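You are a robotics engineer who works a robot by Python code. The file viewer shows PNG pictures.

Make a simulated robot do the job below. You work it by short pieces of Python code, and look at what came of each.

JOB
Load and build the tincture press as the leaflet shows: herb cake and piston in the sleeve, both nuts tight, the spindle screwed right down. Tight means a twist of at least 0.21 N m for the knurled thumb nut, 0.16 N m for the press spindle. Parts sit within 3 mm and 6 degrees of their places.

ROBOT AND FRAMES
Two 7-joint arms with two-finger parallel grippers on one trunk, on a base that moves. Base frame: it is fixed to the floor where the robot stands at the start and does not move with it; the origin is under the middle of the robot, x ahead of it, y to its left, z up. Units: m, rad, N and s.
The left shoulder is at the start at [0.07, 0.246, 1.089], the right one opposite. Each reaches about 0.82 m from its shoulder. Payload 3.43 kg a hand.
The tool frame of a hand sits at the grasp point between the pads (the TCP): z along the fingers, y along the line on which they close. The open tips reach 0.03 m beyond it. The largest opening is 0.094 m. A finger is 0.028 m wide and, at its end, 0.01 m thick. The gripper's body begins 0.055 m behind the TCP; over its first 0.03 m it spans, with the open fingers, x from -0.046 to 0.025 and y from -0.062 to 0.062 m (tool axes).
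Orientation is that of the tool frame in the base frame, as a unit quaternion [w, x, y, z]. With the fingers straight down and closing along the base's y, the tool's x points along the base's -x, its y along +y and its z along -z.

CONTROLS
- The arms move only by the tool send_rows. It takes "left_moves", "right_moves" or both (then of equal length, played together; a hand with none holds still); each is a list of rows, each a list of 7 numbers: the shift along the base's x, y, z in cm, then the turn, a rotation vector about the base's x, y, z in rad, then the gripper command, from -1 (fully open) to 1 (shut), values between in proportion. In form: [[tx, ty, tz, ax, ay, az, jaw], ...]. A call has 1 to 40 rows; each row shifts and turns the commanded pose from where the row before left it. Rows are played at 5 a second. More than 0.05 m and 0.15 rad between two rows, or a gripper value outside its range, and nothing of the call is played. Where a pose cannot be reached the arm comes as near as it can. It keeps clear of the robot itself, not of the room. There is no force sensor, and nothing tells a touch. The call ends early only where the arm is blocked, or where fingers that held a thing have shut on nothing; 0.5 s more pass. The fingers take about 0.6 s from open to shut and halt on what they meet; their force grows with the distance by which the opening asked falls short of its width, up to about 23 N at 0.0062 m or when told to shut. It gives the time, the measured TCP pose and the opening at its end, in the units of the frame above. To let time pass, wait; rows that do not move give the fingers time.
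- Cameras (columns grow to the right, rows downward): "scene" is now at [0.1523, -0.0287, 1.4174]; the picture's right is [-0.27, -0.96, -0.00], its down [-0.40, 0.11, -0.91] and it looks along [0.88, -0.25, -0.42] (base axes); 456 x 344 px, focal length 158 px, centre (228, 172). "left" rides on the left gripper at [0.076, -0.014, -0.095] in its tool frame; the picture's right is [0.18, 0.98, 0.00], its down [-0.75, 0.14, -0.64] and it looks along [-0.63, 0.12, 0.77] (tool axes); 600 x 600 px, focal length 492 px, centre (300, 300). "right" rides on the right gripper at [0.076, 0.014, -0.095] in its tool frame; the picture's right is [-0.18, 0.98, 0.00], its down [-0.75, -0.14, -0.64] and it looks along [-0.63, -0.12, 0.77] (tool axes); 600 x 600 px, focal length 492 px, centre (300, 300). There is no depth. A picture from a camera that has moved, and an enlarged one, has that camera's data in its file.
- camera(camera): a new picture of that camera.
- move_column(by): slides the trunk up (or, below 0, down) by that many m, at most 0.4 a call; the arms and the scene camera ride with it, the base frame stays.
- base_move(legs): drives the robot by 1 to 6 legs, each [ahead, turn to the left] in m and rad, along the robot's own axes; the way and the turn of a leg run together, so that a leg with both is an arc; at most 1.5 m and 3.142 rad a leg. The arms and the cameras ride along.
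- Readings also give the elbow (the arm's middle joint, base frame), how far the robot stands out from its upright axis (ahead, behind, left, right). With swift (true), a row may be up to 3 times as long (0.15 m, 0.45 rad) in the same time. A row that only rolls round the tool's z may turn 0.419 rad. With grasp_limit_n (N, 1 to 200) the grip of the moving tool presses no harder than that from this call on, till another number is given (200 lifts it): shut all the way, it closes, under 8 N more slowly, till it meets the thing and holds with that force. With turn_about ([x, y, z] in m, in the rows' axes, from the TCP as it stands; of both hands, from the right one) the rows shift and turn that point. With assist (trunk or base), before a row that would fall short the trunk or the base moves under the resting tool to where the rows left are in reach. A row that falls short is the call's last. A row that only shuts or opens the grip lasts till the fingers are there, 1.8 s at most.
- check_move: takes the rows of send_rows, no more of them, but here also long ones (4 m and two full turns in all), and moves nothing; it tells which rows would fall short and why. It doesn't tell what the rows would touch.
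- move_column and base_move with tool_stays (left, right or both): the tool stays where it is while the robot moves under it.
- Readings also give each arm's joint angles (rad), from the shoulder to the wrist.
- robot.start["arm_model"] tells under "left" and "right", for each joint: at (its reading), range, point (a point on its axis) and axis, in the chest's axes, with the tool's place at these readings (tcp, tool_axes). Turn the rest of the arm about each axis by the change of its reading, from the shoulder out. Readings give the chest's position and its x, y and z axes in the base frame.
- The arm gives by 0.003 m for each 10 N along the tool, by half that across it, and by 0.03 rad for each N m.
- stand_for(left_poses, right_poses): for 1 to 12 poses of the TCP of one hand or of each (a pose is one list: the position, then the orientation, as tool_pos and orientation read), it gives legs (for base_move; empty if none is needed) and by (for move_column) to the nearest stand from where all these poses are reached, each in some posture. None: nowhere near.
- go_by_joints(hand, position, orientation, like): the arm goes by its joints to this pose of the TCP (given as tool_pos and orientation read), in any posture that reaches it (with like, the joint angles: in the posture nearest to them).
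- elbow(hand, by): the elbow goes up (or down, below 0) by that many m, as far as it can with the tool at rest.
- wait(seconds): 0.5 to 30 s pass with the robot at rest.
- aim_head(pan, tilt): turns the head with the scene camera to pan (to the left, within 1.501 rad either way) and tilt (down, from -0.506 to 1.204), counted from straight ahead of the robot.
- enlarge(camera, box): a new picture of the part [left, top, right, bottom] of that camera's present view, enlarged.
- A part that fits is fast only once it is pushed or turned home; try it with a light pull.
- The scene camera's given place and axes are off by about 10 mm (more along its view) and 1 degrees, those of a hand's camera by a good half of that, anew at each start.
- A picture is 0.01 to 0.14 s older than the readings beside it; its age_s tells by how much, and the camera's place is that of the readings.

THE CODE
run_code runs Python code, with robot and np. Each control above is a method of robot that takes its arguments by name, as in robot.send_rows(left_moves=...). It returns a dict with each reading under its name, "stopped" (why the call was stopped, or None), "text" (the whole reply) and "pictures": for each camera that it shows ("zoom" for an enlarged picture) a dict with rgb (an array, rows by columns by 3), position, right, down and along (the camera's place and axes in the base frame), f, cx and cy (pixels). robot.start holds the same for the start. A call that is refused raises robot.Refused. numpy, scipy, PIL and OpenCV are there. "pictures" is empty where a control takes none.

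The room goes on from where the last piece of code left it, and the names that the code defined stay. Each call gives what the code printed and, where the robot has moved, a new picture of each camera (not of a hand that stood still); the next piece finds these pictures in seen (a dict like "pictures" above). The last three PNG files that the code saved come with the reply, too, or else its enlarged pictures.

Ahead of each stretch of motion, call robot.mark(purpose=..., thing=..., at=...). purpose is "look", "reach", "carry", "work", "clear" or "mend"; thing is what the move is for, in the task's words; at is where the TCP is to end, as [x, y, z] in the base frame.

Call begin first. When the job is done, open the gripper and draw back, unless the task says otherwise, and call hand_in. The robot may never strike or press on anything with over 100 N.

Request:
begin()

```text
The code runs in /workdir/runs/start0.
time_s: 0.0
left_tool_pos: [0.5851, 0.151, 1.2392]
left_orientation: [0.002, 0.0, 1.0, 0.0]
left_opening: 0.0941
left_joint angles: [2.332, -0.087, 0.374, 0.347, 0.864, -2.635, 1.323]
left_elbow: [0.2951, 0.2119, 1.27]
right_tool_pos: [0.3412, -0.2507, 1.2403]
right_orientation: [0.0, -0.001, 1.0, 0.0]
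right_opening: 0.0943
right_joint angles: [2.96, 0.899, 0.97, 1.794, 0.36, -2.574, 1.862]
right_elbow: [0.1221, -0.4582, 1.2819]
trunk travel left (down, up): [-0.669, 0.171]
robot x, y, heading: [-0.0047, 0.0065, 0.001]
stands out: [0.639, 0.272, 0.309, 0.536]
chest position: [0.0002, -0.0002, 1.0887]
chest axes: [[1.0, 0.0, -0.0001], [0.0, 1.0, 0.0001], [0.0001, -0.0001, 1.0]]
head pan, tilt: [-0.272, 0.428]
at 0 s; pictures: scene, right, left
```

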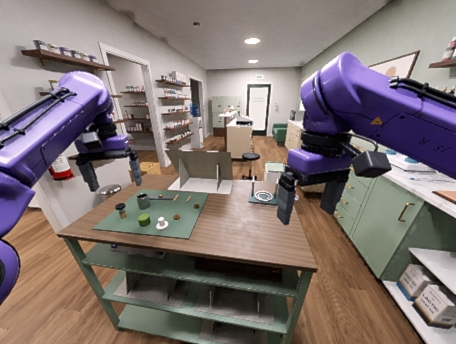

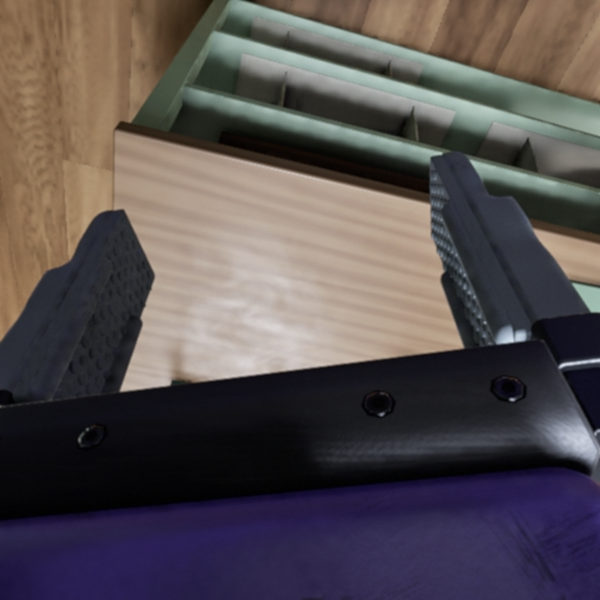

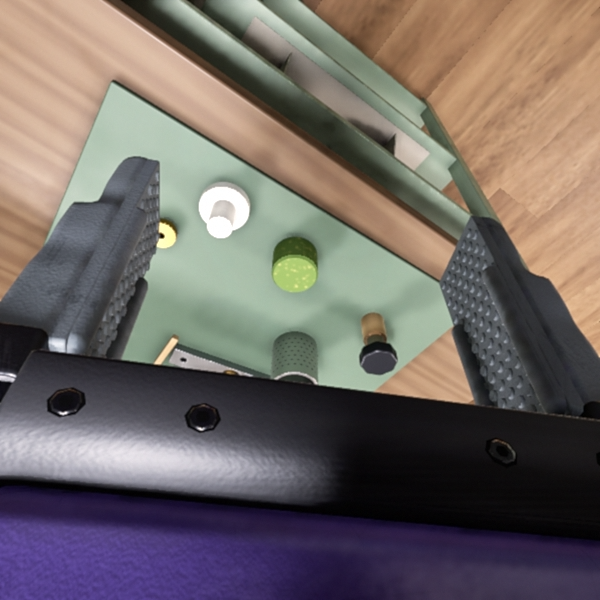

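```python
import os, json
from PIL import Image
print(robot.start.keys())
print(json.dumps(robot.start["arm_model"],default=str))
for k,v in robot.start['pictures'].items():
    print(k,{a:b for a,b in v.items() if a!='rgb'})
def sv(p,name,scale=1):
    im=Image.fromarray(np.asarray(p['rgb']).astype(np.uint8))
    if scale!=1: im=im.resize((int(im.width*scale),int(im.height*scale)),Image.LANCZOS)
    im.save(name)
z=[]
for i,b in enumerate([[90,170,220,250],[160,135,250,205],[230,145,306,215]]):
    r=robot.enlarge(camera='scene',box=b); p=r['pictures']['zoom']; z.append(p)
    print(p['rgb'].shape,{a:b for a,b in p.items() if a!='rgb'})
```

```text
dict_keys(['stopped', 'text', 'time_s', 'left_tool_pos', 'left_orientation', 'left_opening', 'left_joint angles', 'left_elbow', 'right_tool_pos', 'right_orientation', 'right_opening', 'right_joint angles', 'right_elbow', 'trunk travel left (down, up)', 'robot x, y, heading', 'stands out', 'chest position', 'chest axes', 'head pan, tilt', 'pictures', 'arm_model'])
{"left": {"at": [2.33141, -0.08744, 0.3728, 0.34732, 0.86429, -2.63632, 1.32226], "range": [[-1.15192, 2.96706], [-0.40143, 2.56563], [-2.56563, 2.56563], [0.03491, 2.51327], [-2.86234, 2.86234], [-2.86234, 2.86234], [-3.00197, 3.00197]], "point": [[0.0699, 0.1772, 0.0001], [0.0699, 0.2464, 0.0001], [0.1325, 0.2388, 0.0597], [0.2971, 0.2104, 0.1782], [0.3823, 0.1976, 0.2483], [0.5846, 0.1508, 0.3413], [0.5848, 0.1508, 0.2863]], "axis": [[0.0, -1.0, 0.0001], [-0.6894, 0.0001, 0.7244], [-0.7216, 0.0873, -0.6868], [0.31, 0.9277, -0.2078], [-0.8892, 0.2056, -0.4086], [-0.8406, -0.2134, 0.4978], [-0.0029, 0.0005, 1.0]], "slides": [false, false, false, false, false, false, false], "tcp": [0.5851, 0.1507, 0.1513], "tool_axes": [[-1.0, -0.0007, -0.0029], [-0.0007, 1.0, -0.0005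], [0.0029, -0.0005, -1.0]]}, "right": {"at": [2.96008, 0.89884, 0.96988, 1.7949, 0.35867, -2.57506, 1.86174], "range": [[-1.15192, 2.96706], [-0.40143, 2.56563], [-2.56563, 2.56563], [0.03491, 2.51327], [-2.86234, 2.86234], [-2.86234, 2.86234], [-3.00197, 3.00197]], "point": [[0.0699, -0.177, 0.0001], [0.0699, -0.2462, 0.0001], [0.0796, -0.3141, 0.0533], [0.1223, -0.4575, 0.1932], [0.1975, -0.4046, 0.2555], [0.341, -0.2512, 0.3427], [0.3411, -0.2511, 0.2877]], "axis": [[0.0, -1.0, 0.0001], [0.9836, 0.0, -0.1804], [0.1123, -0.7826, 0.6124], [-0.7314, 0.3521, 0.584], [0.6309, 0.6745, 0.3834], [0.8299, 0.2492, -0.4993], [0.001, 0.0005, -1.0]], "slides": [false, false, false, false, false, false, false], "tcp": [0.3412, -0.2511, 0.1527], "tool_axes": [[-1.0, -0.0007, -0.001], [-0.0007, 1.0, 0.0005], [0.001, 0.0005, -1.0]]}}
scene {'position': array([ 0.1523, -0.0287,  1.4174]), 'right': array([-2.696e-01, -9.630e-01, -1.000e-04]), 'down': array([-0.4001,  0.1121, -0.9096]), 'along': array([ 0.8759, -0.2452, -0.4155]), 'f': 158.3, 'cx': 228.0, 'cy': 172.0, 'age_s': 0.064}
right {'position': array([ 0.2649, -0.2366,  1.3362]), 'right': array([1.838e-01, 9.829e-01, 3.000e-04]), 'down': array([ 0.7529, -0.1409,  0.6427]), 'along': array([ 0.6319, -0.1179, -0.766 ]), 'f': 491.5, 'cx': 300.0, 'cy': 300.0, 'age_s': 0.082}
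left {'position': array([0.5089, 0.1365, 1.3348]), 'right': array([-0.1846,  0.9828, -0.002 ]), 'down': array([0.7512, 0.1424, 0.6445]), 'along': array([ 0.6337,  0.1175, -0.7646]), 'f': 491.5, 'cx': 300.0, 'cy': 300.0, 'age_s': 0.076}
(344, 456, 3) {'position': array([ 0.1523, -0.0287,  1.4174]), 'right': array([-2.696e-01, -9.630e-01, -1.000e-04]), 'down': array([-0.4001,  0.1121, -0.9096]), 'along': array([ 0.8759, -0.2452, -0.4155]), 'f': 555.1, 'cx': 484.1, 'cy': 38.7, 'age_s': 0.064}
(344, 456, 3) {'position': array([ 0.1523, -0.0287,  1.4174]), 'right': array([-2.696e-01, -9.630e-01, -1.000e-04]), 'down': array([-0.4001,  0.1121, -0.9096]), 'along': array([ 0.8759, -0.2452, -0.4155]), 'f': 777.7, 'cx': 341.0, 'cy': 181.8, 'age_s': 0.064}
(344, 456, 3) {'position': array([ 0.1523, -0.0287,  1.4174]), 'right': array([-2.696e-01, -9.630e-01, -1.000e-04]), 'down': array([-0.4001,  0.1121, -0.9096]), 'along': array([ 0.8759, -0.2452, -0.4155]), 'f': 777.7, 'cx': 31.4, 'cy': 132.7, 'age_s': 0.064}
at 0 s; pictures: 002_zoom.png, 003_zoom.png, 004_zoom.png
```

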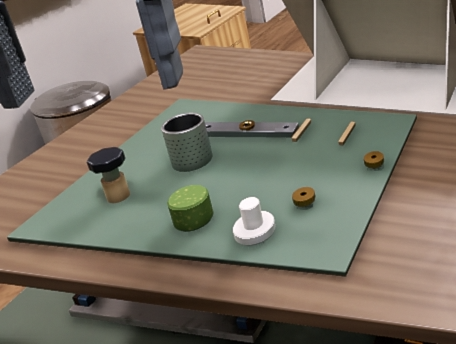

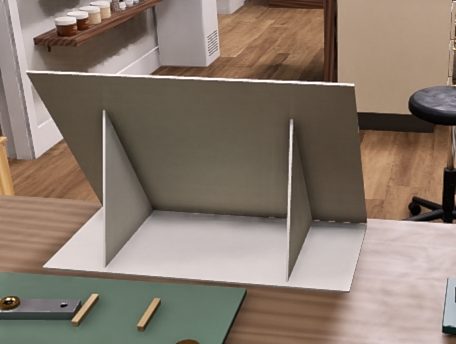

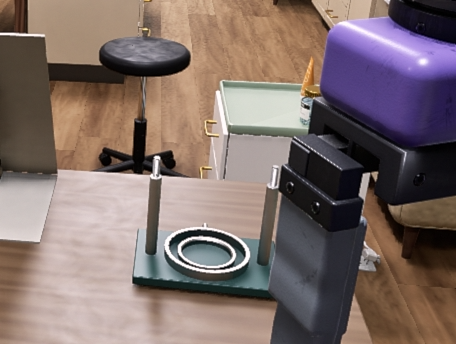

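```python
def ray(p,u,v):
    d=np.array(p['along'])+np.array(p['right'])*(u-p['cx'])/p['f']+np.array(p['down'])*(v-p['cy'])/p['f']
    return np.array(p['position']),d/np.linalg.norm(d)
def onz(p,u,v,z):
    o,d=ray(p,u,v); return o+d*(z-o[2])/d[2]
def proj(p,X):
    d=np.array(X)-np.array(p['position']); a=d@np.array(p['along'])
    return np.array([p['cx']+p['f']*(d@np.array(p['right']))/a,p['cy']+p['f']*(d@np.array(p['down']))/a])
def tri(obs):
    A=np.zeros((3,3));b=np.zeros(3);R=[]
    for p,u,v in obs:
        o,d=ray(p,u,v);M=np.eye(3)-np.outer(d,d);A+=M;b+=M@o;R.append((o,M))
    X=np.linalg.solve(A,b)
    return X,[round(float(np.linalg.norm(M@(X-o))),4) for o,M in R]
np.set_printoptions(precision=4,suppress=True,linewidth=150)
S0=robot.start['pictures']['scene'];L0=robot.start['pictures']['left'];R0=robot.start['pictures']['right']
print('mat corner',tri([(z[0],346,273),(L0,113,81)]))
print('piston top',tri([(z[0],249,203),(L0,219,227)]))
print('cake top',tri([(z[0],189,196),(L0,295,273)]))
print('spindle top',tri([(z[0],105,156),(L0,378,361)]))
print('table corner',tri([(S0,317,268),(R0,117,127)]))
sv(S0,'a.png',2.5)
for b in [[150,170,420,400]]:
    r=robot.enlarge(camera='left',box=b); zl=r['pictures']['zoom']; sv(zl,'b.png',1.5)
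```

```text
mat corner (array([ 0.667 , -0.0006,  0.8855]), [0.0004, 0.0004])
piston top (array([0.7623, 0.1073, 0.9391]), [0.0012, 0.0012])
cake top (array([0.8102, 0.1875, 0.9288]), [0.0005, 0.0005])
spindle top (array([0.8915, 0.299 , 0.9579]), [0.0026, 0.0026])
table corner (array([ 0.4082, -0.428 ,  0.887 ]), [0.0097, 0.0097])
at 0 s; pictures: a.png, b.png
```

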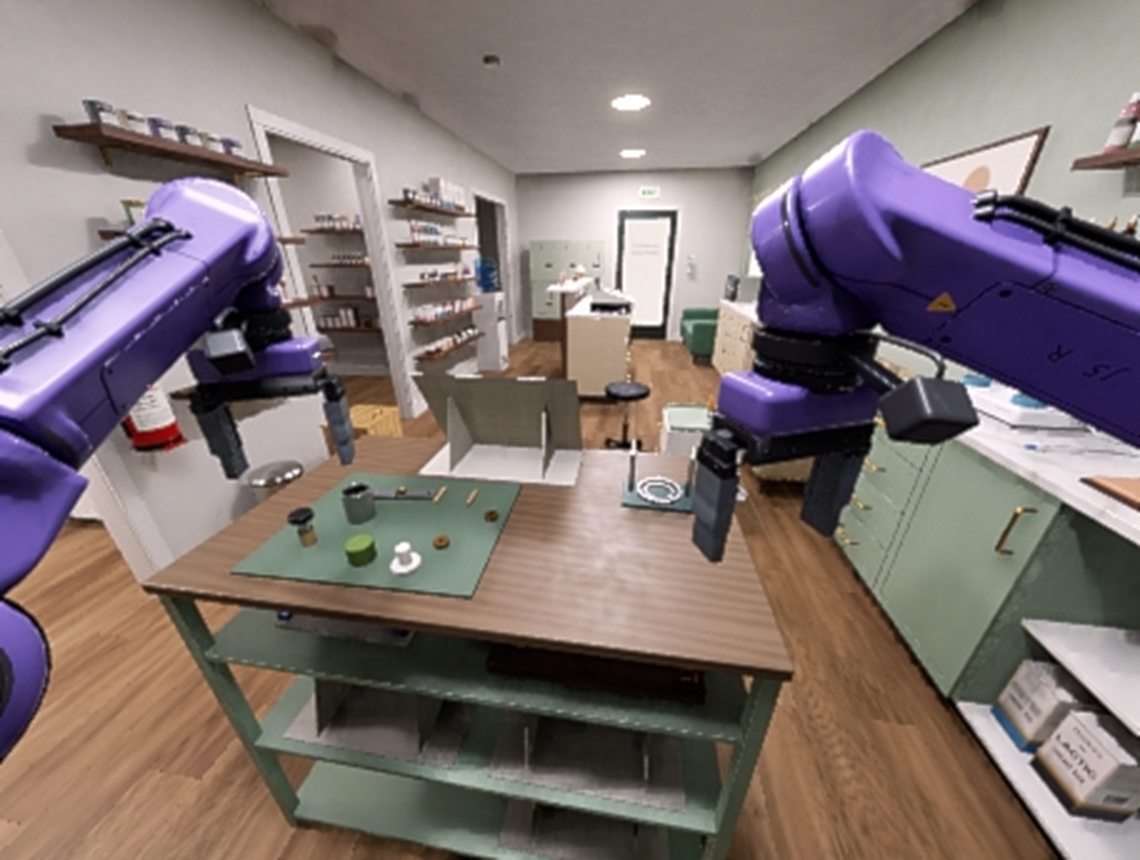

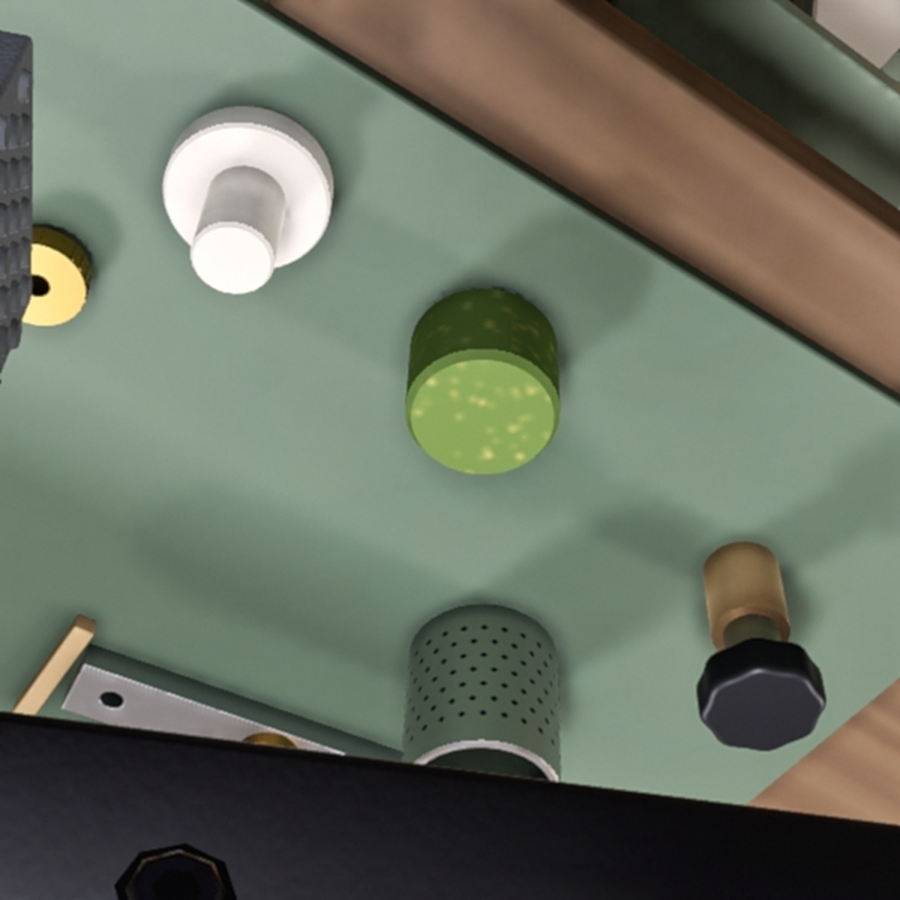

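```python
import cv2
for n,(u,v) in dict(nl=(145,585),nr=(792,672),fl=(372,436),fr=(700,456)).items():
    print(n,onz(S0,u/2.5,v/2.5,0.883))
for n,(u,v) in dict(nl=(43,267),nr=(350,291),fr=(366,223),fl=(102,208)).items(): print('leaf',n,onz(z[1],u,v,0.885))
for n,(u,v) in dict(nl=(133,284),ring=(206,258),post=(150,256)).items(): print('press',n,onz(z[2],u,v,0.89))
def topview(p,zz,x0,x1,y0,y1,res):
    xs=np.arange(x1,x0,-res); ys=np.arange(y1,y0,-res)
    X,Y=np.meshgrid(xs,ys,indexing='ij')
    D=np.stack([X,Y,np.full_like(X,zz)],-1)-p['position']
    a=D@p['along']; u=p['cx']+p['f']*(D@p['right'])/a; v=p['cy']+p['f']*(D@p['down'])/a
    u[a<=0]=-10
    return cv2.remap(np.asarray(p['rgb']).astype(np.uint8),(u-.5).astype(np.float32),(v-.5).astype(np.float32),cv2.INTER_CUBIC)
im=topview(S0,0,-0.5,4,-2.5,2,0.005)
for x in np.arange(0,4,0.5):
    r=int((4-x)/0.005); cv2.line(im,(0,r),(900,r),(255,255,0),1); cv2.putText(im,str(x),(2,r-2),0,0.4,(255,255,0))
for y in np.arange(-2,2,0.5):
    c=int((2-y)/0.005); cv2.line(im,(c,0),(c,900),(255,255,0),1); cv2.putText(im,str(y),(c+2,890),0,0.4,(255,255,0))
Image.fromarray(im).save('a.png')
r=robot.enlarge(camera='scene',box=[30,90,230,240]); sv(r['pictures']['zoom'],'b.png',2)
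r=robot.enlarge(camera='scene',box=[200,90,400,240]); sv(r['pictures']['zoom'],'c.png',2)
```

```text
nl [0.8509 0.5481 0.883 ]
nr [ 0.4163 -0.4229  0.883 ]
fl [1.4032 0.268  0.883 ]
fr [ 1.008  -0.6518  0.883 ]
leaf nl [1.1191 0.112  0.885 ]
leaf nr [ 0.9526 -0.2645  0.885 ]
leaf fr [ 1.1237 -0.339   0.885 ]
leaf fl [1.2804 0.0364 0.885 ]
press nl [ 0.8314 -0.3395  0.89  ]
press ring [ 0.8569 -0.4447  0.89  ]
press post [ 0.8791 -0.3814  0.89  ]
at 0 s; pictures: a.png, b.png, c.png
```

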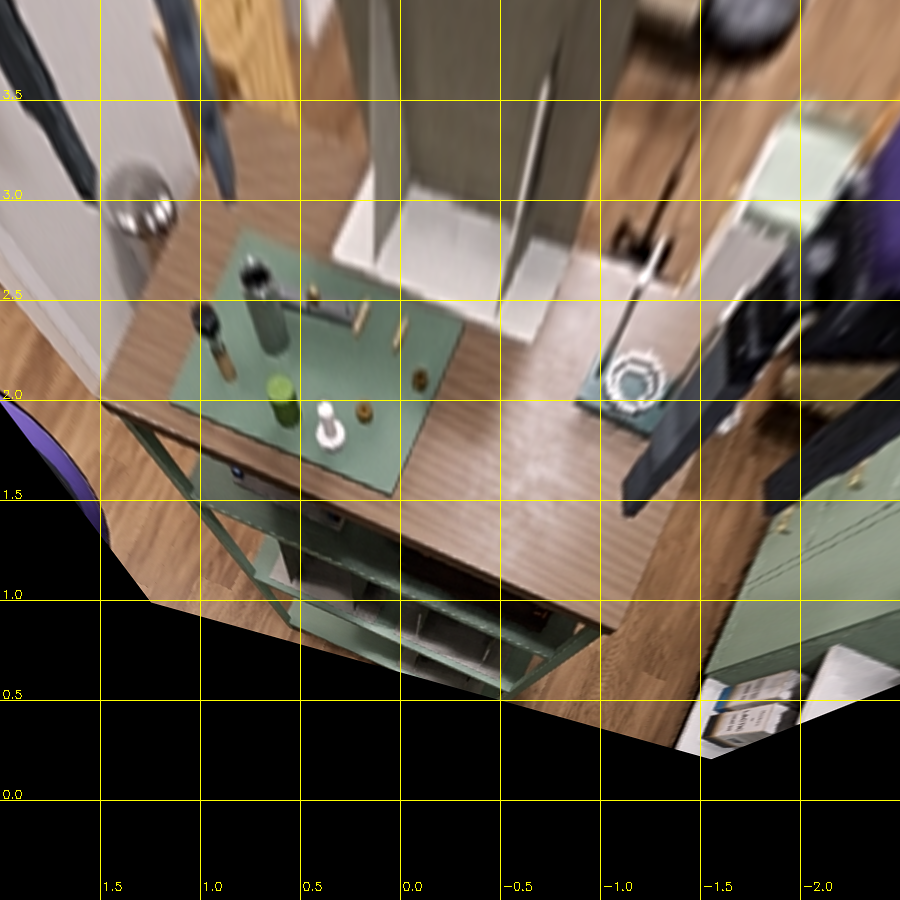

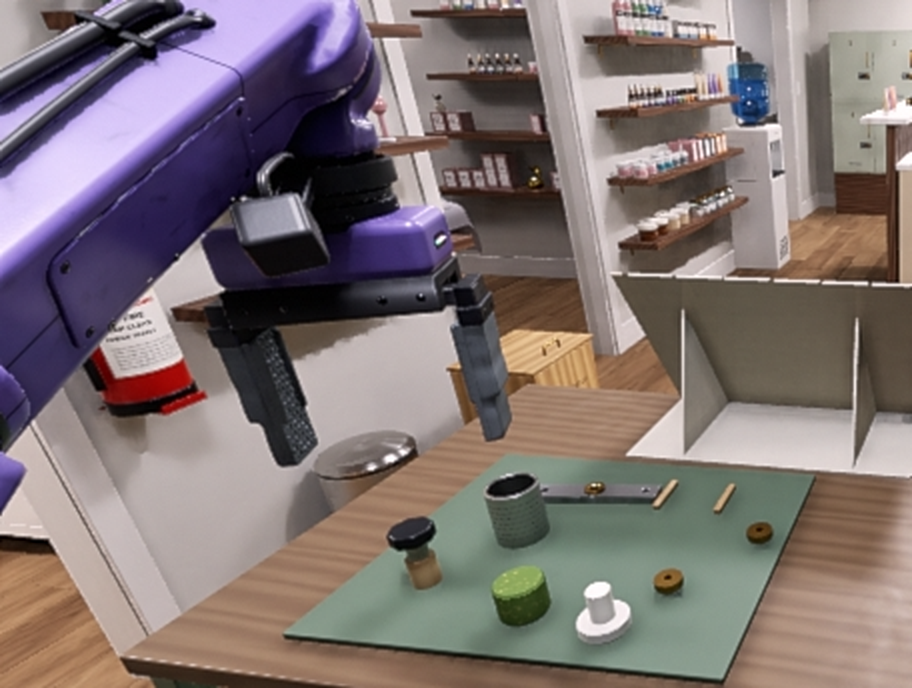

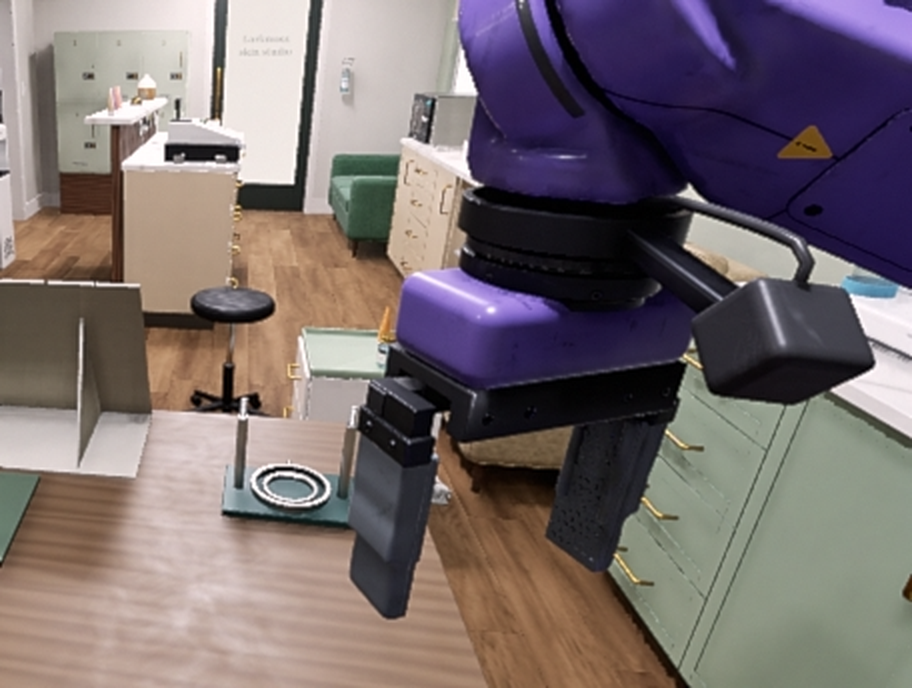

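```python
e=onz(S0,145/2.5,585/2.5,0.883)-onz(S0,792/2.5,672/2.5,0.883)
print('edge ang',np.arctan2(e[1],e[0])-np.pi/2)
e=onz(L0,440,281,0.886)-onz(L0,113,81,0.886); print('mat ang',np.arctan2(e[1],e[0])-np.pi/2)
e=onz(R0,600,237,0.883)-onz(R0,117,128,0.883); print('edge ang R',np.arctan2(e[1],e[0])-np.pi/2)
TH=-0.42
Rr=np.array([[np.cos(TH),-np.sin(TH),0],[np.sin(TH),np.cos(TH),0],[0,0,1]])
toR=lambda X:Rr.T@np.array(X); frR=lambda X:Rr@np.array(X)
def onb(p,u,v,b):
    o,d=ray(p,u,v);o=toR(o);d=toR(d);return o+d*(b-o[1])/d[1]
bl=toR(onz(z[1],102,208,0.885)); print(bl,onb(z[1],27,72,bl[1]))
br=toR(onz(z[1],366,223,0.885)); print(br,onb(z[1],354,85,br[1]))
s=toR(onz(z[1],105,266,0.887)); print('strut',s,onb(z[1],104,110,s[1]),toR(onz(z[1],153,209,0.887)))
print('near edge',toR(onz(L0,110,0,0.883)),toR(onz(R0,117,128,0.883)))
for i,b in enumerate([[105,185,165,230],[145,185,205,230]]):
    r=robot.enlarge(camera='scene',box=b); p=r['pictures']['zoom']; z.append(p); sv(p,'ab'[i]+'.png',2)
```

```text
edge ang -0.420847677575225
mat ang -0.4095521023358244
edge ang R -0.42134110019274673
[1.1543 0.5553 0.885 ] [1.0131 0.5553 1.1419]
[1.1643 0.1487 0.885 ] [1.016  0.1487 1.1431]
strut [0.9875 0.4764 0.887 ] [1.0442 0.4764 1.0858] [1.1587 0.475  0.887 ]
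near edge [0.5525 0.2469 0.883 ] [ 0.5446 -0.2335  0.883 ]
at 0 s; pictures: a.png, b.png
```

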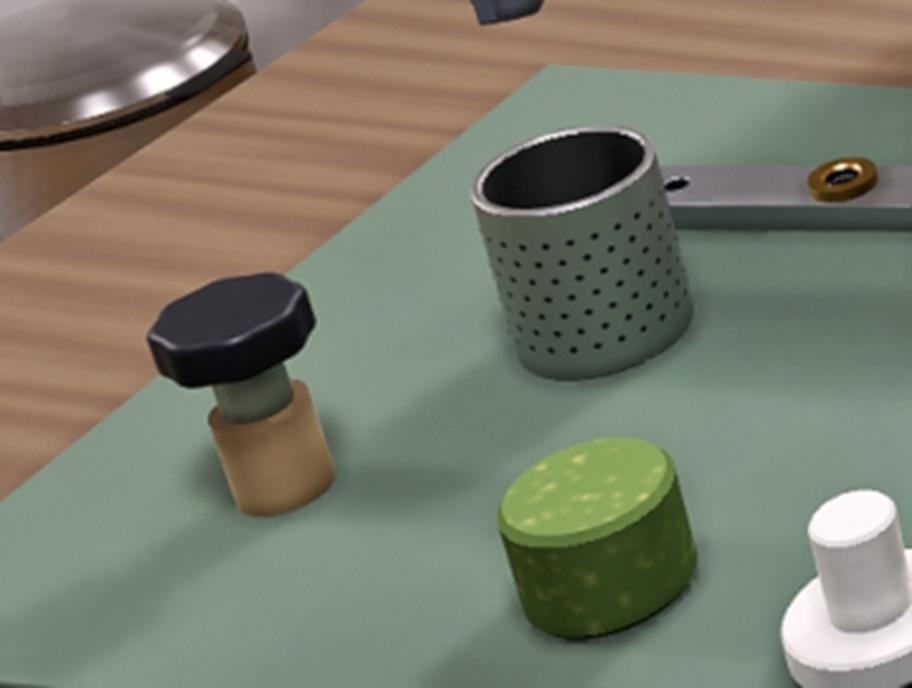

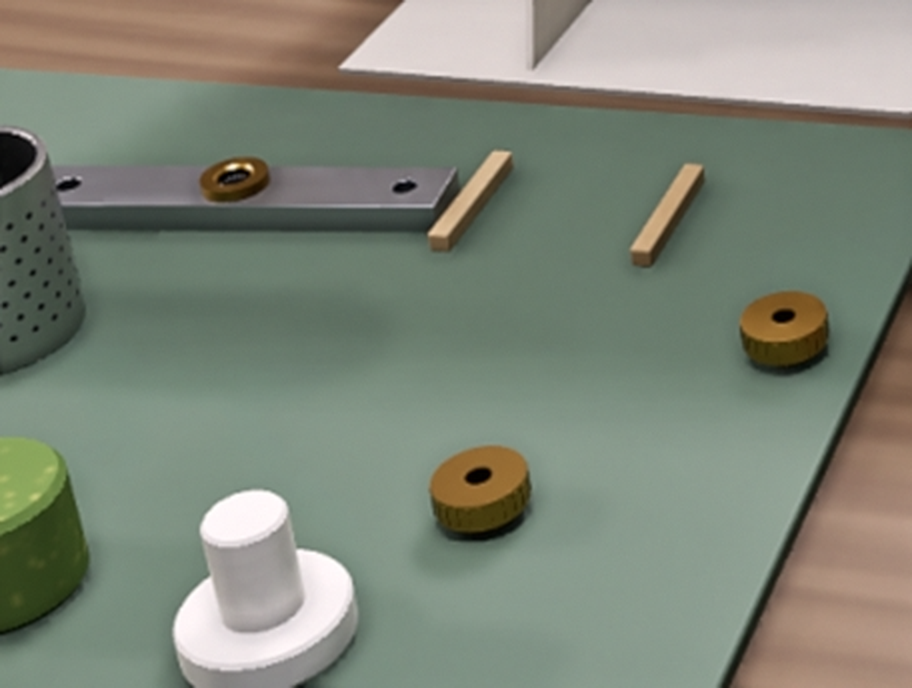

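```python
robot.mark(purpose='look',thing='floor in front of the table',at=robot.start['right_tool_pos'])
r=robot.aim_head(pan=0.0,tilt=1.1)
print(r['text'])
S1=robot.camera(camera='scene')['pictures']['scene']; sv(S1,'a.png',2.5)
print({a:b for a,b in S1.items() if a!='rgb'})
```

```text
time_s: 1.4
left_tool_pos: [0.5851, 0.151, 1.2392]
left_orientation: [0.001, 0.0, 1.0, 0.0]
left_opening: 0.0941
left_joint angles: [2.332, -0.087, 0.374, 0.347, 0.864, -2.635, 1.323]
left_elbow: [0.2951, 0.2119, 1.27]
right_tool_pos: [0.3412, -0.2507, 1.2404]
right_orientation: [0.0, -0.001, 1.0, 0.0]
right_opening: 0.0943
right_joint angles: [2.96, 0.899, 0.97, 1.794, 0.36, -2.574, 1.862]
right_elbow: [0.1221, -0.4582, 1.2819]
trunk travel left (down, up): [-0.669, 0.171]
robot x, y, heading: [-0.0047, 0.0065, 0.001]
stands out: [0.639, 0.272, 0.309, 0.536]
chest position: [0.0003, -0.0002, 1.0887]
chest axes: [[1.0, 0.0, -0.0001], [0.0, 1.0, 0.0001], [0.0001, -0.0001, 1.0]]
head pan, tilt: [-0.002, 1.101]
{'position': array([ 0.1201, -0.0002,  1.3559]), 'right': array([-0.0013, -1.    , -0.0001]), 'down': array([-0.8917,  0.0012, -0.4527]), 'along': array([ 0.4527, -0.0005, -0.8917]), 'f': 158.3, 'cx': 228.0, 'cy': 172.0, 'age_s': 0.084}
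at 1 s; pictures: scene, a.png
```

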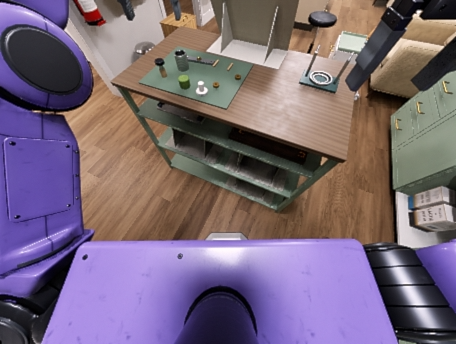

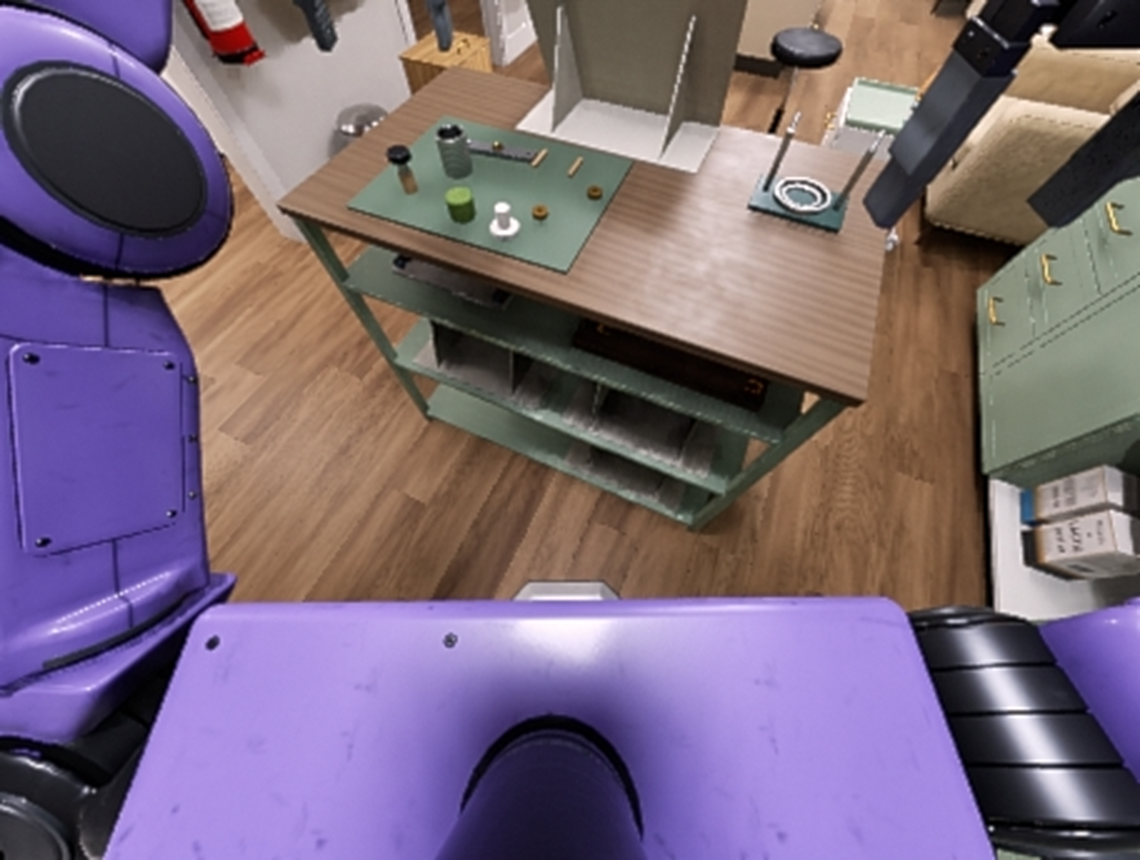

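```python
r=robot.enlarge(camera='scene',box=[190,210,266,267]); zb=r['pictures']['zoom']; sv(zb,'a.png',2)
r=robot.enlarge(camera='scene',box=[288,38,364,95]); zp=r['pictures']['zoom']; sv(zp,'b.png',2)
from scipy.spatial.transform import Rotation as Rot
from scipy.optimize import least_squares
AM=robot.start['arm_model']
def fk(side,q,full=False):
    m=AM[side];R=np.eye(3);t=np.zeros(3);pts=[]
    for i in range(7):
        ax=np.array(m['axis'][i]);ax/=np.linalg.norm(ax);p=np.array(m['point'][i])
        pts.append(R@p+t)
        Ri=Rot.from_rotvec(ax*(q[i]-m['at'][i])).as_matrix()
        t=t+R@(p-Ri@p);R=R@Ri
    P=R@np.array(m['tcp'])+t;O=R@np.array(m['tool_axes']).T
    return (P,O,pts) if full else (P,O)
def q2R(q): return Rot.from_quat([q[1],q[2],q[3],q[0]]).as_matrix()
def R2q(R):
    q=Rot.from_matrix(R).as_quat(); return [float(q[3]),float(q[0]),float(q[1]),float(q[2])]
def Rz(a): return Rot.from_rotvec([0,0,a]).as_matrix()
D0=np.diag([-1.,1,-1])
def down(yaw): return Rz(yaw)@D0
for s in ['left','right']:
    P,O,pts=fk(s,[0,0,0,0.035,0,0,0],True); print(s,P,O,np.array(pts),np.linalg.norm(pts[5]-pts[1]))
poses=[list(frR(p))+R2q(down(TH)) for p in [(0.964,-0.13,1.03),(0.964,0.02,1.03),(0.964,-0.056,0.95),(0.87,0.55,0.92),(0.69,0.64,0.96),(0.65,0.41,0.94)]]
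for k in ['right_poses','left_poses']:
    print(robot.stand_for(**{k:poses})['text'])
    print(robot.stand_for(**{k:poses[:3]})['text'])
```

```text
left [ 0.0514  0.2463 -0.8146] [[-0.9994 -0.     -0.035 ]
 [-0.      1.     -0.0002]
 [ 0.035  -0.0002 -0.9994]] [[ 0.0699  0.1772  0.0001]
 [ 0.0699  0.2464  0.0001]
 [ 0.0699  0.2464 -0.0867]
 [ 0.0403  0.2464 -0.2893]
 [ 0.0662  0.2463 -0.3973]
 [ 0.0582  0.2463 -0.6247]
 [ 0.0563  0.2463 -0.6797]] 0.6249087711636815
right [ 0.0518 -0.2464 -0.8145] [[-0.9994 -0.     -0.0348]
 [-0.      1.     -0.0001]
 [ 0.0348 -0.0001 -0.9994]] [[ 0.0699 -0.177   0.0001]
 [ 0.0699 -0.2462  0.0001]
 [ 0.07   -0.2462 -0.0867]
 [ 0.0404 -0.2462 -0.2894]
 [ 0.0663 -0.2462 -0.3974]
 [ 0.0584 -0.2462 -0.6247]
 [ 0.0566 -0.2463 -0.6796]] 0.624877505025442
legs: [[0.0, 0.244], [0.3092, 0.0], [0.0, 0.279]]
by: 0.0
legs: [[0.3, 0.0], [0.0, 0.262]]
by: 0.0
legs: [[0.3, 0.0], [0.0, -1.571]]
by: 0.0
legs: [[0.0, -1.107], [0.8385, 0.0], [0.0, 1.107]]
by: 0.0
at 1 s; pictures: scene, a.png, b.png
```

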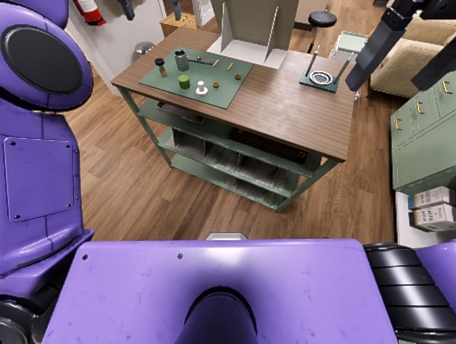

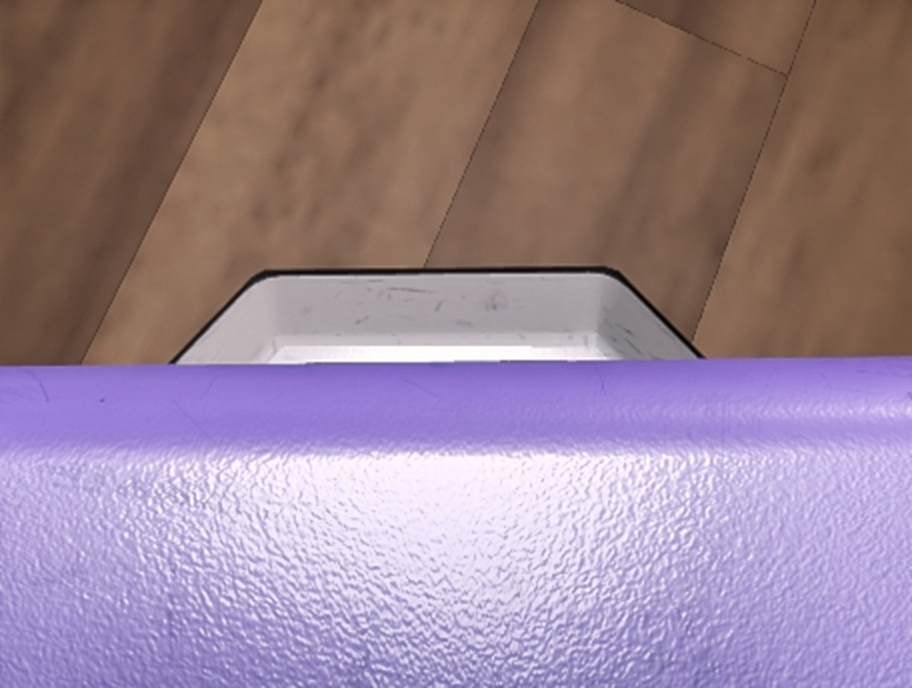

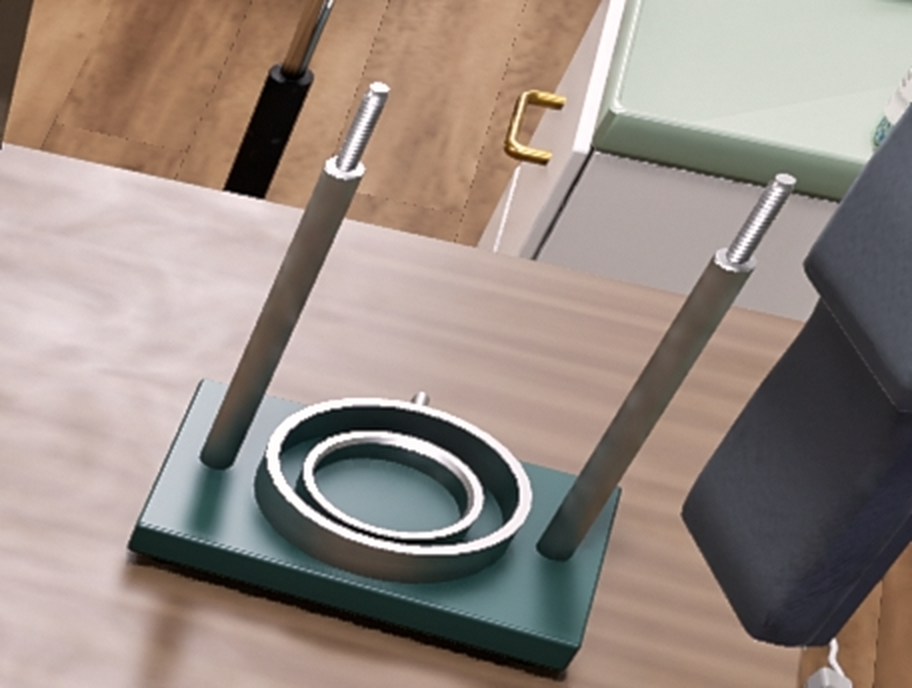

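```python
print('legs',toR(onz(S1,693/2.5,530/2.5,0)),toR(onz(S1,429/2.5,420/2.5,0)))
print('top',toR(onz(S1,867/2.5,401/2.5,0.883)),toR(onz(S1,279/2.5,206/2.5,0.883)))
print('base nose',onz(zb,262/2,270/2,0.1),onz(zb,612/2,268/2,0.1),onz(zb,706/2,357/2,0.1))
def onv(p,u,v,xy):
    o,d=ray(p,u,v); t=((np.array(xy[:2])-o[:2])@d[:2])/(d[:2]@d[:2]); return o+t*d
for (b,s,t) in [((218,459),(344,167),(379,88)),((555,549),(734,259),(786,180))]:
    B=onz(zp,b[0]/2,b[1]/2,0.90); print(toR(B),onv(zp,s[0]/2,s[1]/2,B),onv(zp,t[0]/2,t[1]/2,B))
print('ring',toR(onz(zp,392/2,485/2,0.908)),np.linalg.norm(onz(zp,301/2,470/2,0.908)-onz(zp,483/2,500/2,0.908)))
for n,(u,v,zz) in dict(sleeve=(566,170,0.955),cake=(587,488,0.929),spindle=(230,313,0.958)).items(): print(n,toR(onz(z[3],u/2,v/2,zz)))
for n,(u,v,zz) in dict(h1=(68,183,0.899),h2=(404,186,0.899),bush=(234,175,0.902),n1=(479,475,0.903),n2=(783,315,0.903),piston=(245,518,0.939)).items(): print(n,toR(onz(z[4],u/2,v/2,zz)))
```

```text
legs [ 0.5599 -0.2092  0.    ] [0.5554 0.848  0.    ]
top [ 0.5385 -0.2128  0.883 ] [0.5382 0.8385 0.883 ]
base nose [0.2533 0.1203 0.1   ] [ 0.2542 -0.0972  0.1   ] [ 0.2031 -0.1526  0.1   ]
[0.9281 0.0138 0.9   ] [ 0.8535 -0.3649  1.0002] [ 0.8535 -0.3649  1.0234]
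[ 0.9245 -0.113   0.9   ] [ 0.7986 -0.4794  1.    ] [ 0.7983 -0.4799  1.0233]
ring [ 0.9245 -0.049   0.908 ] 0.06655198635416955
sleeve [0.7837 0.5872 0.955 ]
cake [0.6615 0.5022 0.929 ]
spindle [0.6897 0.6366 0.958 ]
h1 [0.8582 0.6062 0.899 ]
h2 [0.8753 0.477  0.899 ]
bush [0.8686 0.5429 0.902 ]
n1 [0.7178 0.3728 0.903 ]
n2 [0.8129 0.304  0.903 ]
piston [0.6505 0.4082 0.939 ]
at 1 s; pictures: none, as the robot has not moved
```

```python
goal=frR([0.243,0.25,0]);hd=np.pi/4+TH
def legend(legs):
    p=np.zeros(2);h=0
    for d,t in legs:
        p+=d*np.sinc(t/2/np.pi)*np.array([np.cos(h+t/2),np.sin(h+t/2)]);h+=t
    return p
s=least_squares(lambda x:legend([[0.05,x[0]],[x[1],hd-x[0]]])-goal[:2],[0.4,0.3]).x
legs=[[0.05,float(s[0])],[float(s[1]),float(hd-s[0])]];print(goal,legs)
at=goal+Rz(hd)@np.array(robot.start['right_tool_pos'])+[0,0,0.12]
robot.mark(purpose='reach',thing='tincture press, its parts and the leaflet',at=[float(x) for x in at])
r=robot.base_move(legs=legs);print(r['stopped'])
r=robot.move_column(by=0.12);print(r['stopped'])
r=robot.aim_head(pan=-0.7,tilt=0.85);print(r['text']);ST=r
```

```text
[0.3238 0.1292 0.    ] [[0.05, 0.44548223883568766], [0.2998401887271532, -0.08008407543823937]]
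None
None
time_s: 8.7
left_tool_pos: [0.8224, 0.4766, 1.3594]
left_orientation: [0.001, -0.18, 0.984, 0.001]
left_opening: 0.0941
left_joint angles: [2.334, -0.087, 0.37, 0.351, 0.864, -2.632, 1.319]
left_elbow: [0.5323, 0.4286, 1.3856]
right_tool_pos: [0.7362, 0.0163, 1.3605]
right_orientation: [0.0, -0.18, 0.984, 0.0]
right_opening: 0.0943
right_joint angles: [2.962, 0.899, 0.969, 1.796, 0.358, -2.574, 1.861]
right_elbow: [0.6035, -0.2558, 1.4023]
trunk travel left (down, up): [-0.789, 0.051]
robot x, y, heading: [0.3297, 0.129, 0.363]
stands out: [0.639, 0.272, 0.309, 0.536]
chest position: [0.3283, 0.1298, 1.2111]
chest axes: [[0.9357, 0.3527, -0.0001], [-0.3527, 0.9357, 0.0001], [0.0002, 0.0, 1.0]]
head pan, tilt: [-0.7, 0.85]
at 9 s; pictures: scene, right, left
```

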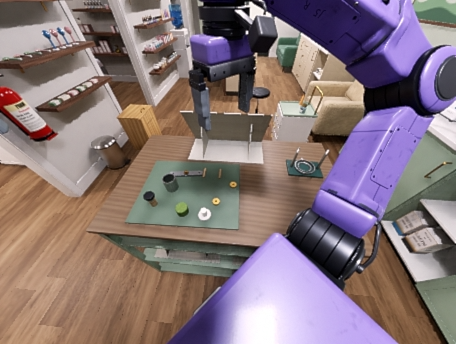

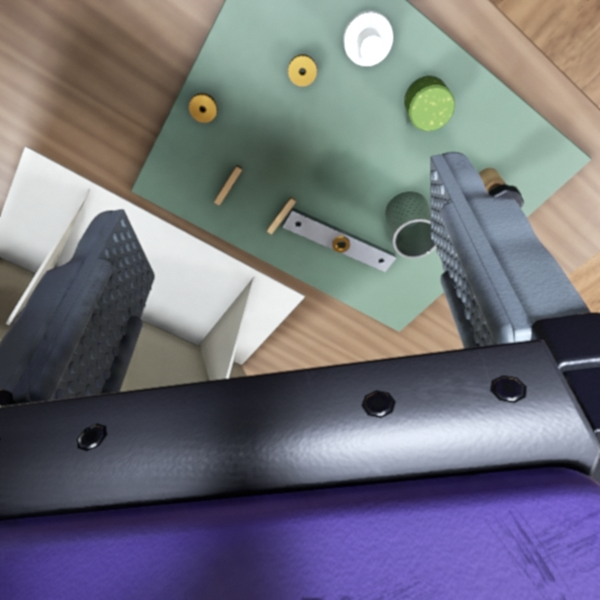

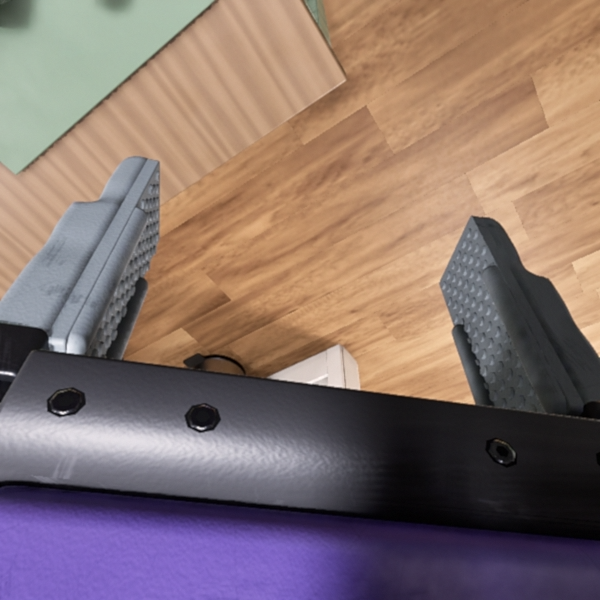

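```python
PIC={}
def shot(name,cam='right',box=None,save=None,scale=1):
    r=robot.camera(camera=cam) if box is None else robot.enlarge(camera=cam,box=[int(round(b)) for b in box])
    p=dict(r['pictures'][cam if box is None else 'zoom']); p['cam']=cam
    p['tp']=np.array(ST['right_tool_pos']);p['tR']=q2R(ST['right_orientation']);p['q']=np.array(ST['right_joint angles']);p['open']=ST['right_opening']
    PIC[name]=p
    if save: sv(p,save,scale)
    return p
r=robot.camera(camera='right');print(r.keys())
p=shot('r1');print({a:b for a,b in p.items() if a!='rgb'})
shot('r1z',box=[170,0,470,300],save='a.png',scale=1.6)
shot('s2',cam='scene')
shot('s2p',cam='scene',box=[268,132,344,189],save='b.png',scale=2)
shot('s2m',cam='scene',box=[135,150,245,233],save='c.png',scale=2)
CH=np.array(ST['chest position']);CR=np.array(ST['chest axes']).T
P,O=fk('right',ST['right_joint angles']);print(CH+CR@P,ST['right_tool_pos'])
# occlusion mask of right camera (open fingers)
mask=np.ones((600,600),np.uint8)
for poly in [[(0,340),(45,270),(100,208),(125,208),(156,275),(125,392),(0,405)],[(428,152),(465,152),(520,198),(600,315),(600,600),(0,600),(0,403),(460,347),(430,230)]]:
    cv2.fillPoly(mask,[np.array(poly,np.int32)],0)
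mp=np.pad(mask,600);SD=cv2.distanceTransform(mp,cv2.DIST_L2,5)-cv2.distanceTransform(1-mp,cv2.DIST_L2,5)
from scipy.ndimage import map_coordinates
Cp=p['tR'].T@(p['position']-p['tp']);CRm=p['tR'].T@np.array([p['right'],p['down'],p['along']]).T
print(Cp,CRm)
LP=np.array([frR([1.16-0.145*s,b,0.885+0.258*s]) for s in np.linspace(0,1,5) for b in np.linspace(0.149,0.555,7)])
nrm=frR([0.872,0,0.49])
RNG=np.array(AM['right']['range']);q0=np.array(ST['right_joint angles'])
def wfk(q):
    P,O,pts=fk('right',q,True);return CH+CR@P,CR@O,[CH+CR@x for x in pts]
def viewcost(q,pr=False):
    P,O,pts=wfk(q);C=P+O@Cp;D=(LP-C)@(O@CRm);zz=np.maximum(D[:,2],0.05)
    u=300+491.5*D[:,0]/zz;v=300+491.5*D[:,1]/zz
    sd=map_coordinates(SD,[v+600,u+600],order=1,mode='nearest')
    h=(C-LP[0])@nrm
    if pr: print('q',q,'tcp',toR(P),'cam',toR(C),'h',h,'sd',sd.min(),'toolz',toR(O[:,2]),'x',toR(O[:,0]))
    return np.r_[np.minimum(sd-12,0)*0.02,(0.36-h)*12,0.1*(q-q0),10*min(P[2]-1.26,0)]
lo=RNG[:,0]+0.12;hi=RNG[:,1]-0.12;lo[3]=0.45
rs=np.random.RandomState(0);sol=[]
for i in range(30):
    s=least_squares(viewcost,np.clip(q0+rs.randn(7)*0.8,lo+.01,hi-.01),bounds=(lo,hi),max_nfev=80);sol.append((s.cost,s.x))
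sol.sort(key=lambda x:x[0])
for c,q in sol[:8]: print(round(c,3));viewcost(q,True)
```

```text
dict_keys(['stopped', 'text', 'taken', 'pictures'])
{'position': array([0.6577, 0.0017, 1.4554]), 'right': array([-0.1743,  0.9846,  0.    ]), 'down': array([0.7536, 0.1334, 0.6436]), 'along': array([ 0.6338,  0.1122, -0.7653]), 'f': 491.5, 'cx': 300.0, 'cy': 300.0, 'age_s': 0.066, 'cam': 'right', 'tp': array([0.7362, 0.0163, 1.3605]), 'tR': array([[-0.9352, -0.354 ,  0.    ],
       [-0.354 ,  0.9352,  0.    ],
       [-0.    ,  0.    , -1.    ]]), 'q': array([ 2.962,  0.899,  0.969,  1.796,  0.358, -2.574,  1.861]), 'open': 0.0943}
[0.7359 0.0151 1.3638] [0.7362, 0.0163, 1.3605]
[ 0.0786  0.0141 -0.0949] [[-0.1855 -0.752  -0.6325]
 [ 0.9825 -0.142  -0.1194]
 [ 0.     -0.6436  0.7653]]
1.105
q [ 2.4208  0.8734  1.7411  0.4551 -1.0124 -2.4168 -2.0705] tcp [1.0298 0.1425 1.442 ] cam [1.0619 0.1045 1.5556] h 0.2430533308130196 sd 5.4613934 toolz [ 0.4234  0.3039 -0.8534] x [0.8865 0.0551 0.4594]
1.299
q [ 2.5822  0.7463  0.7728  0.5198 -0.5929 -2.0036 -1.7474] tcp [1.0514 0.194  1.4201] cam [1.0673 0.1367 1.529 ] h 0.23471054997857452 sd -4.2523594 toolz [ 0.4772  0.1401 -0.8675] x [ 0.8298 -0.3967  0.3924]
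1.379
q [ 2.5315  1.0776  1.2256  0.4606 -0.5195 -1.9408  2.8441] tcp [1.0702 0.1202 1.4009] cam [1.0601 0.0971 1.5223] h 0.2251598770249381 sd -1.9624428 toolz [ 0.4085  0.67   -0.6198] x [0.2046 0.5946 0.7776]
1.439
q [ 2.5861  0.959   1.4002  0.6775 -1.0683 -2.2786 -1.6173] tcp [1.029  0.1125 1.4628] cam [1.0315 0.0555 1.5729] h 0.22502382027701603 sd -1.3803272 toolz [ 0.5677  0.1147 -0.8151] x [ 0.7696 -0.4253  0.4762]
1.536
q [ 2.283   1.1633  1.8263  0.4994 -0.7954 -2.0306  2.8634] tcp [1.0741 0.102  1.3837] cam [1.0621 0.0717 1.5034] h 0.21761871641127156 sd 1.0535973 toolz [ 0.4016  0.7153 -0.5718] x [0.1707 0.555  0.8142]
1.607
q [ 2.415   0.9442  1.746   0.6887 -1.1158 -2.5379 -1.3577] tcp [1.0195 0.1234 1.453 ] cam [1.0263 0.0649 1.5621] h 0.2152190228208929 sd 2.8566246 toolz [ 0.5089  0.0839 -0.8567] x [ 0.771  -0.4871  0.4103]
4.215
q [ 2.0114  1.387   0.8698  0.4528  0.4869 -1.6878  2.319 ] tcp [1.1058 0.0611 1.1624] cam [ 1.1125 -0.0144  1.2606] h 0.1425898856249749 sd -18.7961 toolz [ 0.3227  0.8982 -0.2983] x [0.3146 0.1955 0.9289]
5.105
q [ 2.8251  0.8168  0.6543  0.6962 -0.0694 -2.7387 -0.0195] tcp [0.9589 0.1305 1.4316] cam [0.927  0.0482 1.5187] h 0.1073215957697869 sd -29.210386 toolz [ 0.2011  0.0391 -0.9788] x [ 0.0129 -0.9992 -0.0373]
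at 9 s; pictures: a.png, b.png, c.png
```

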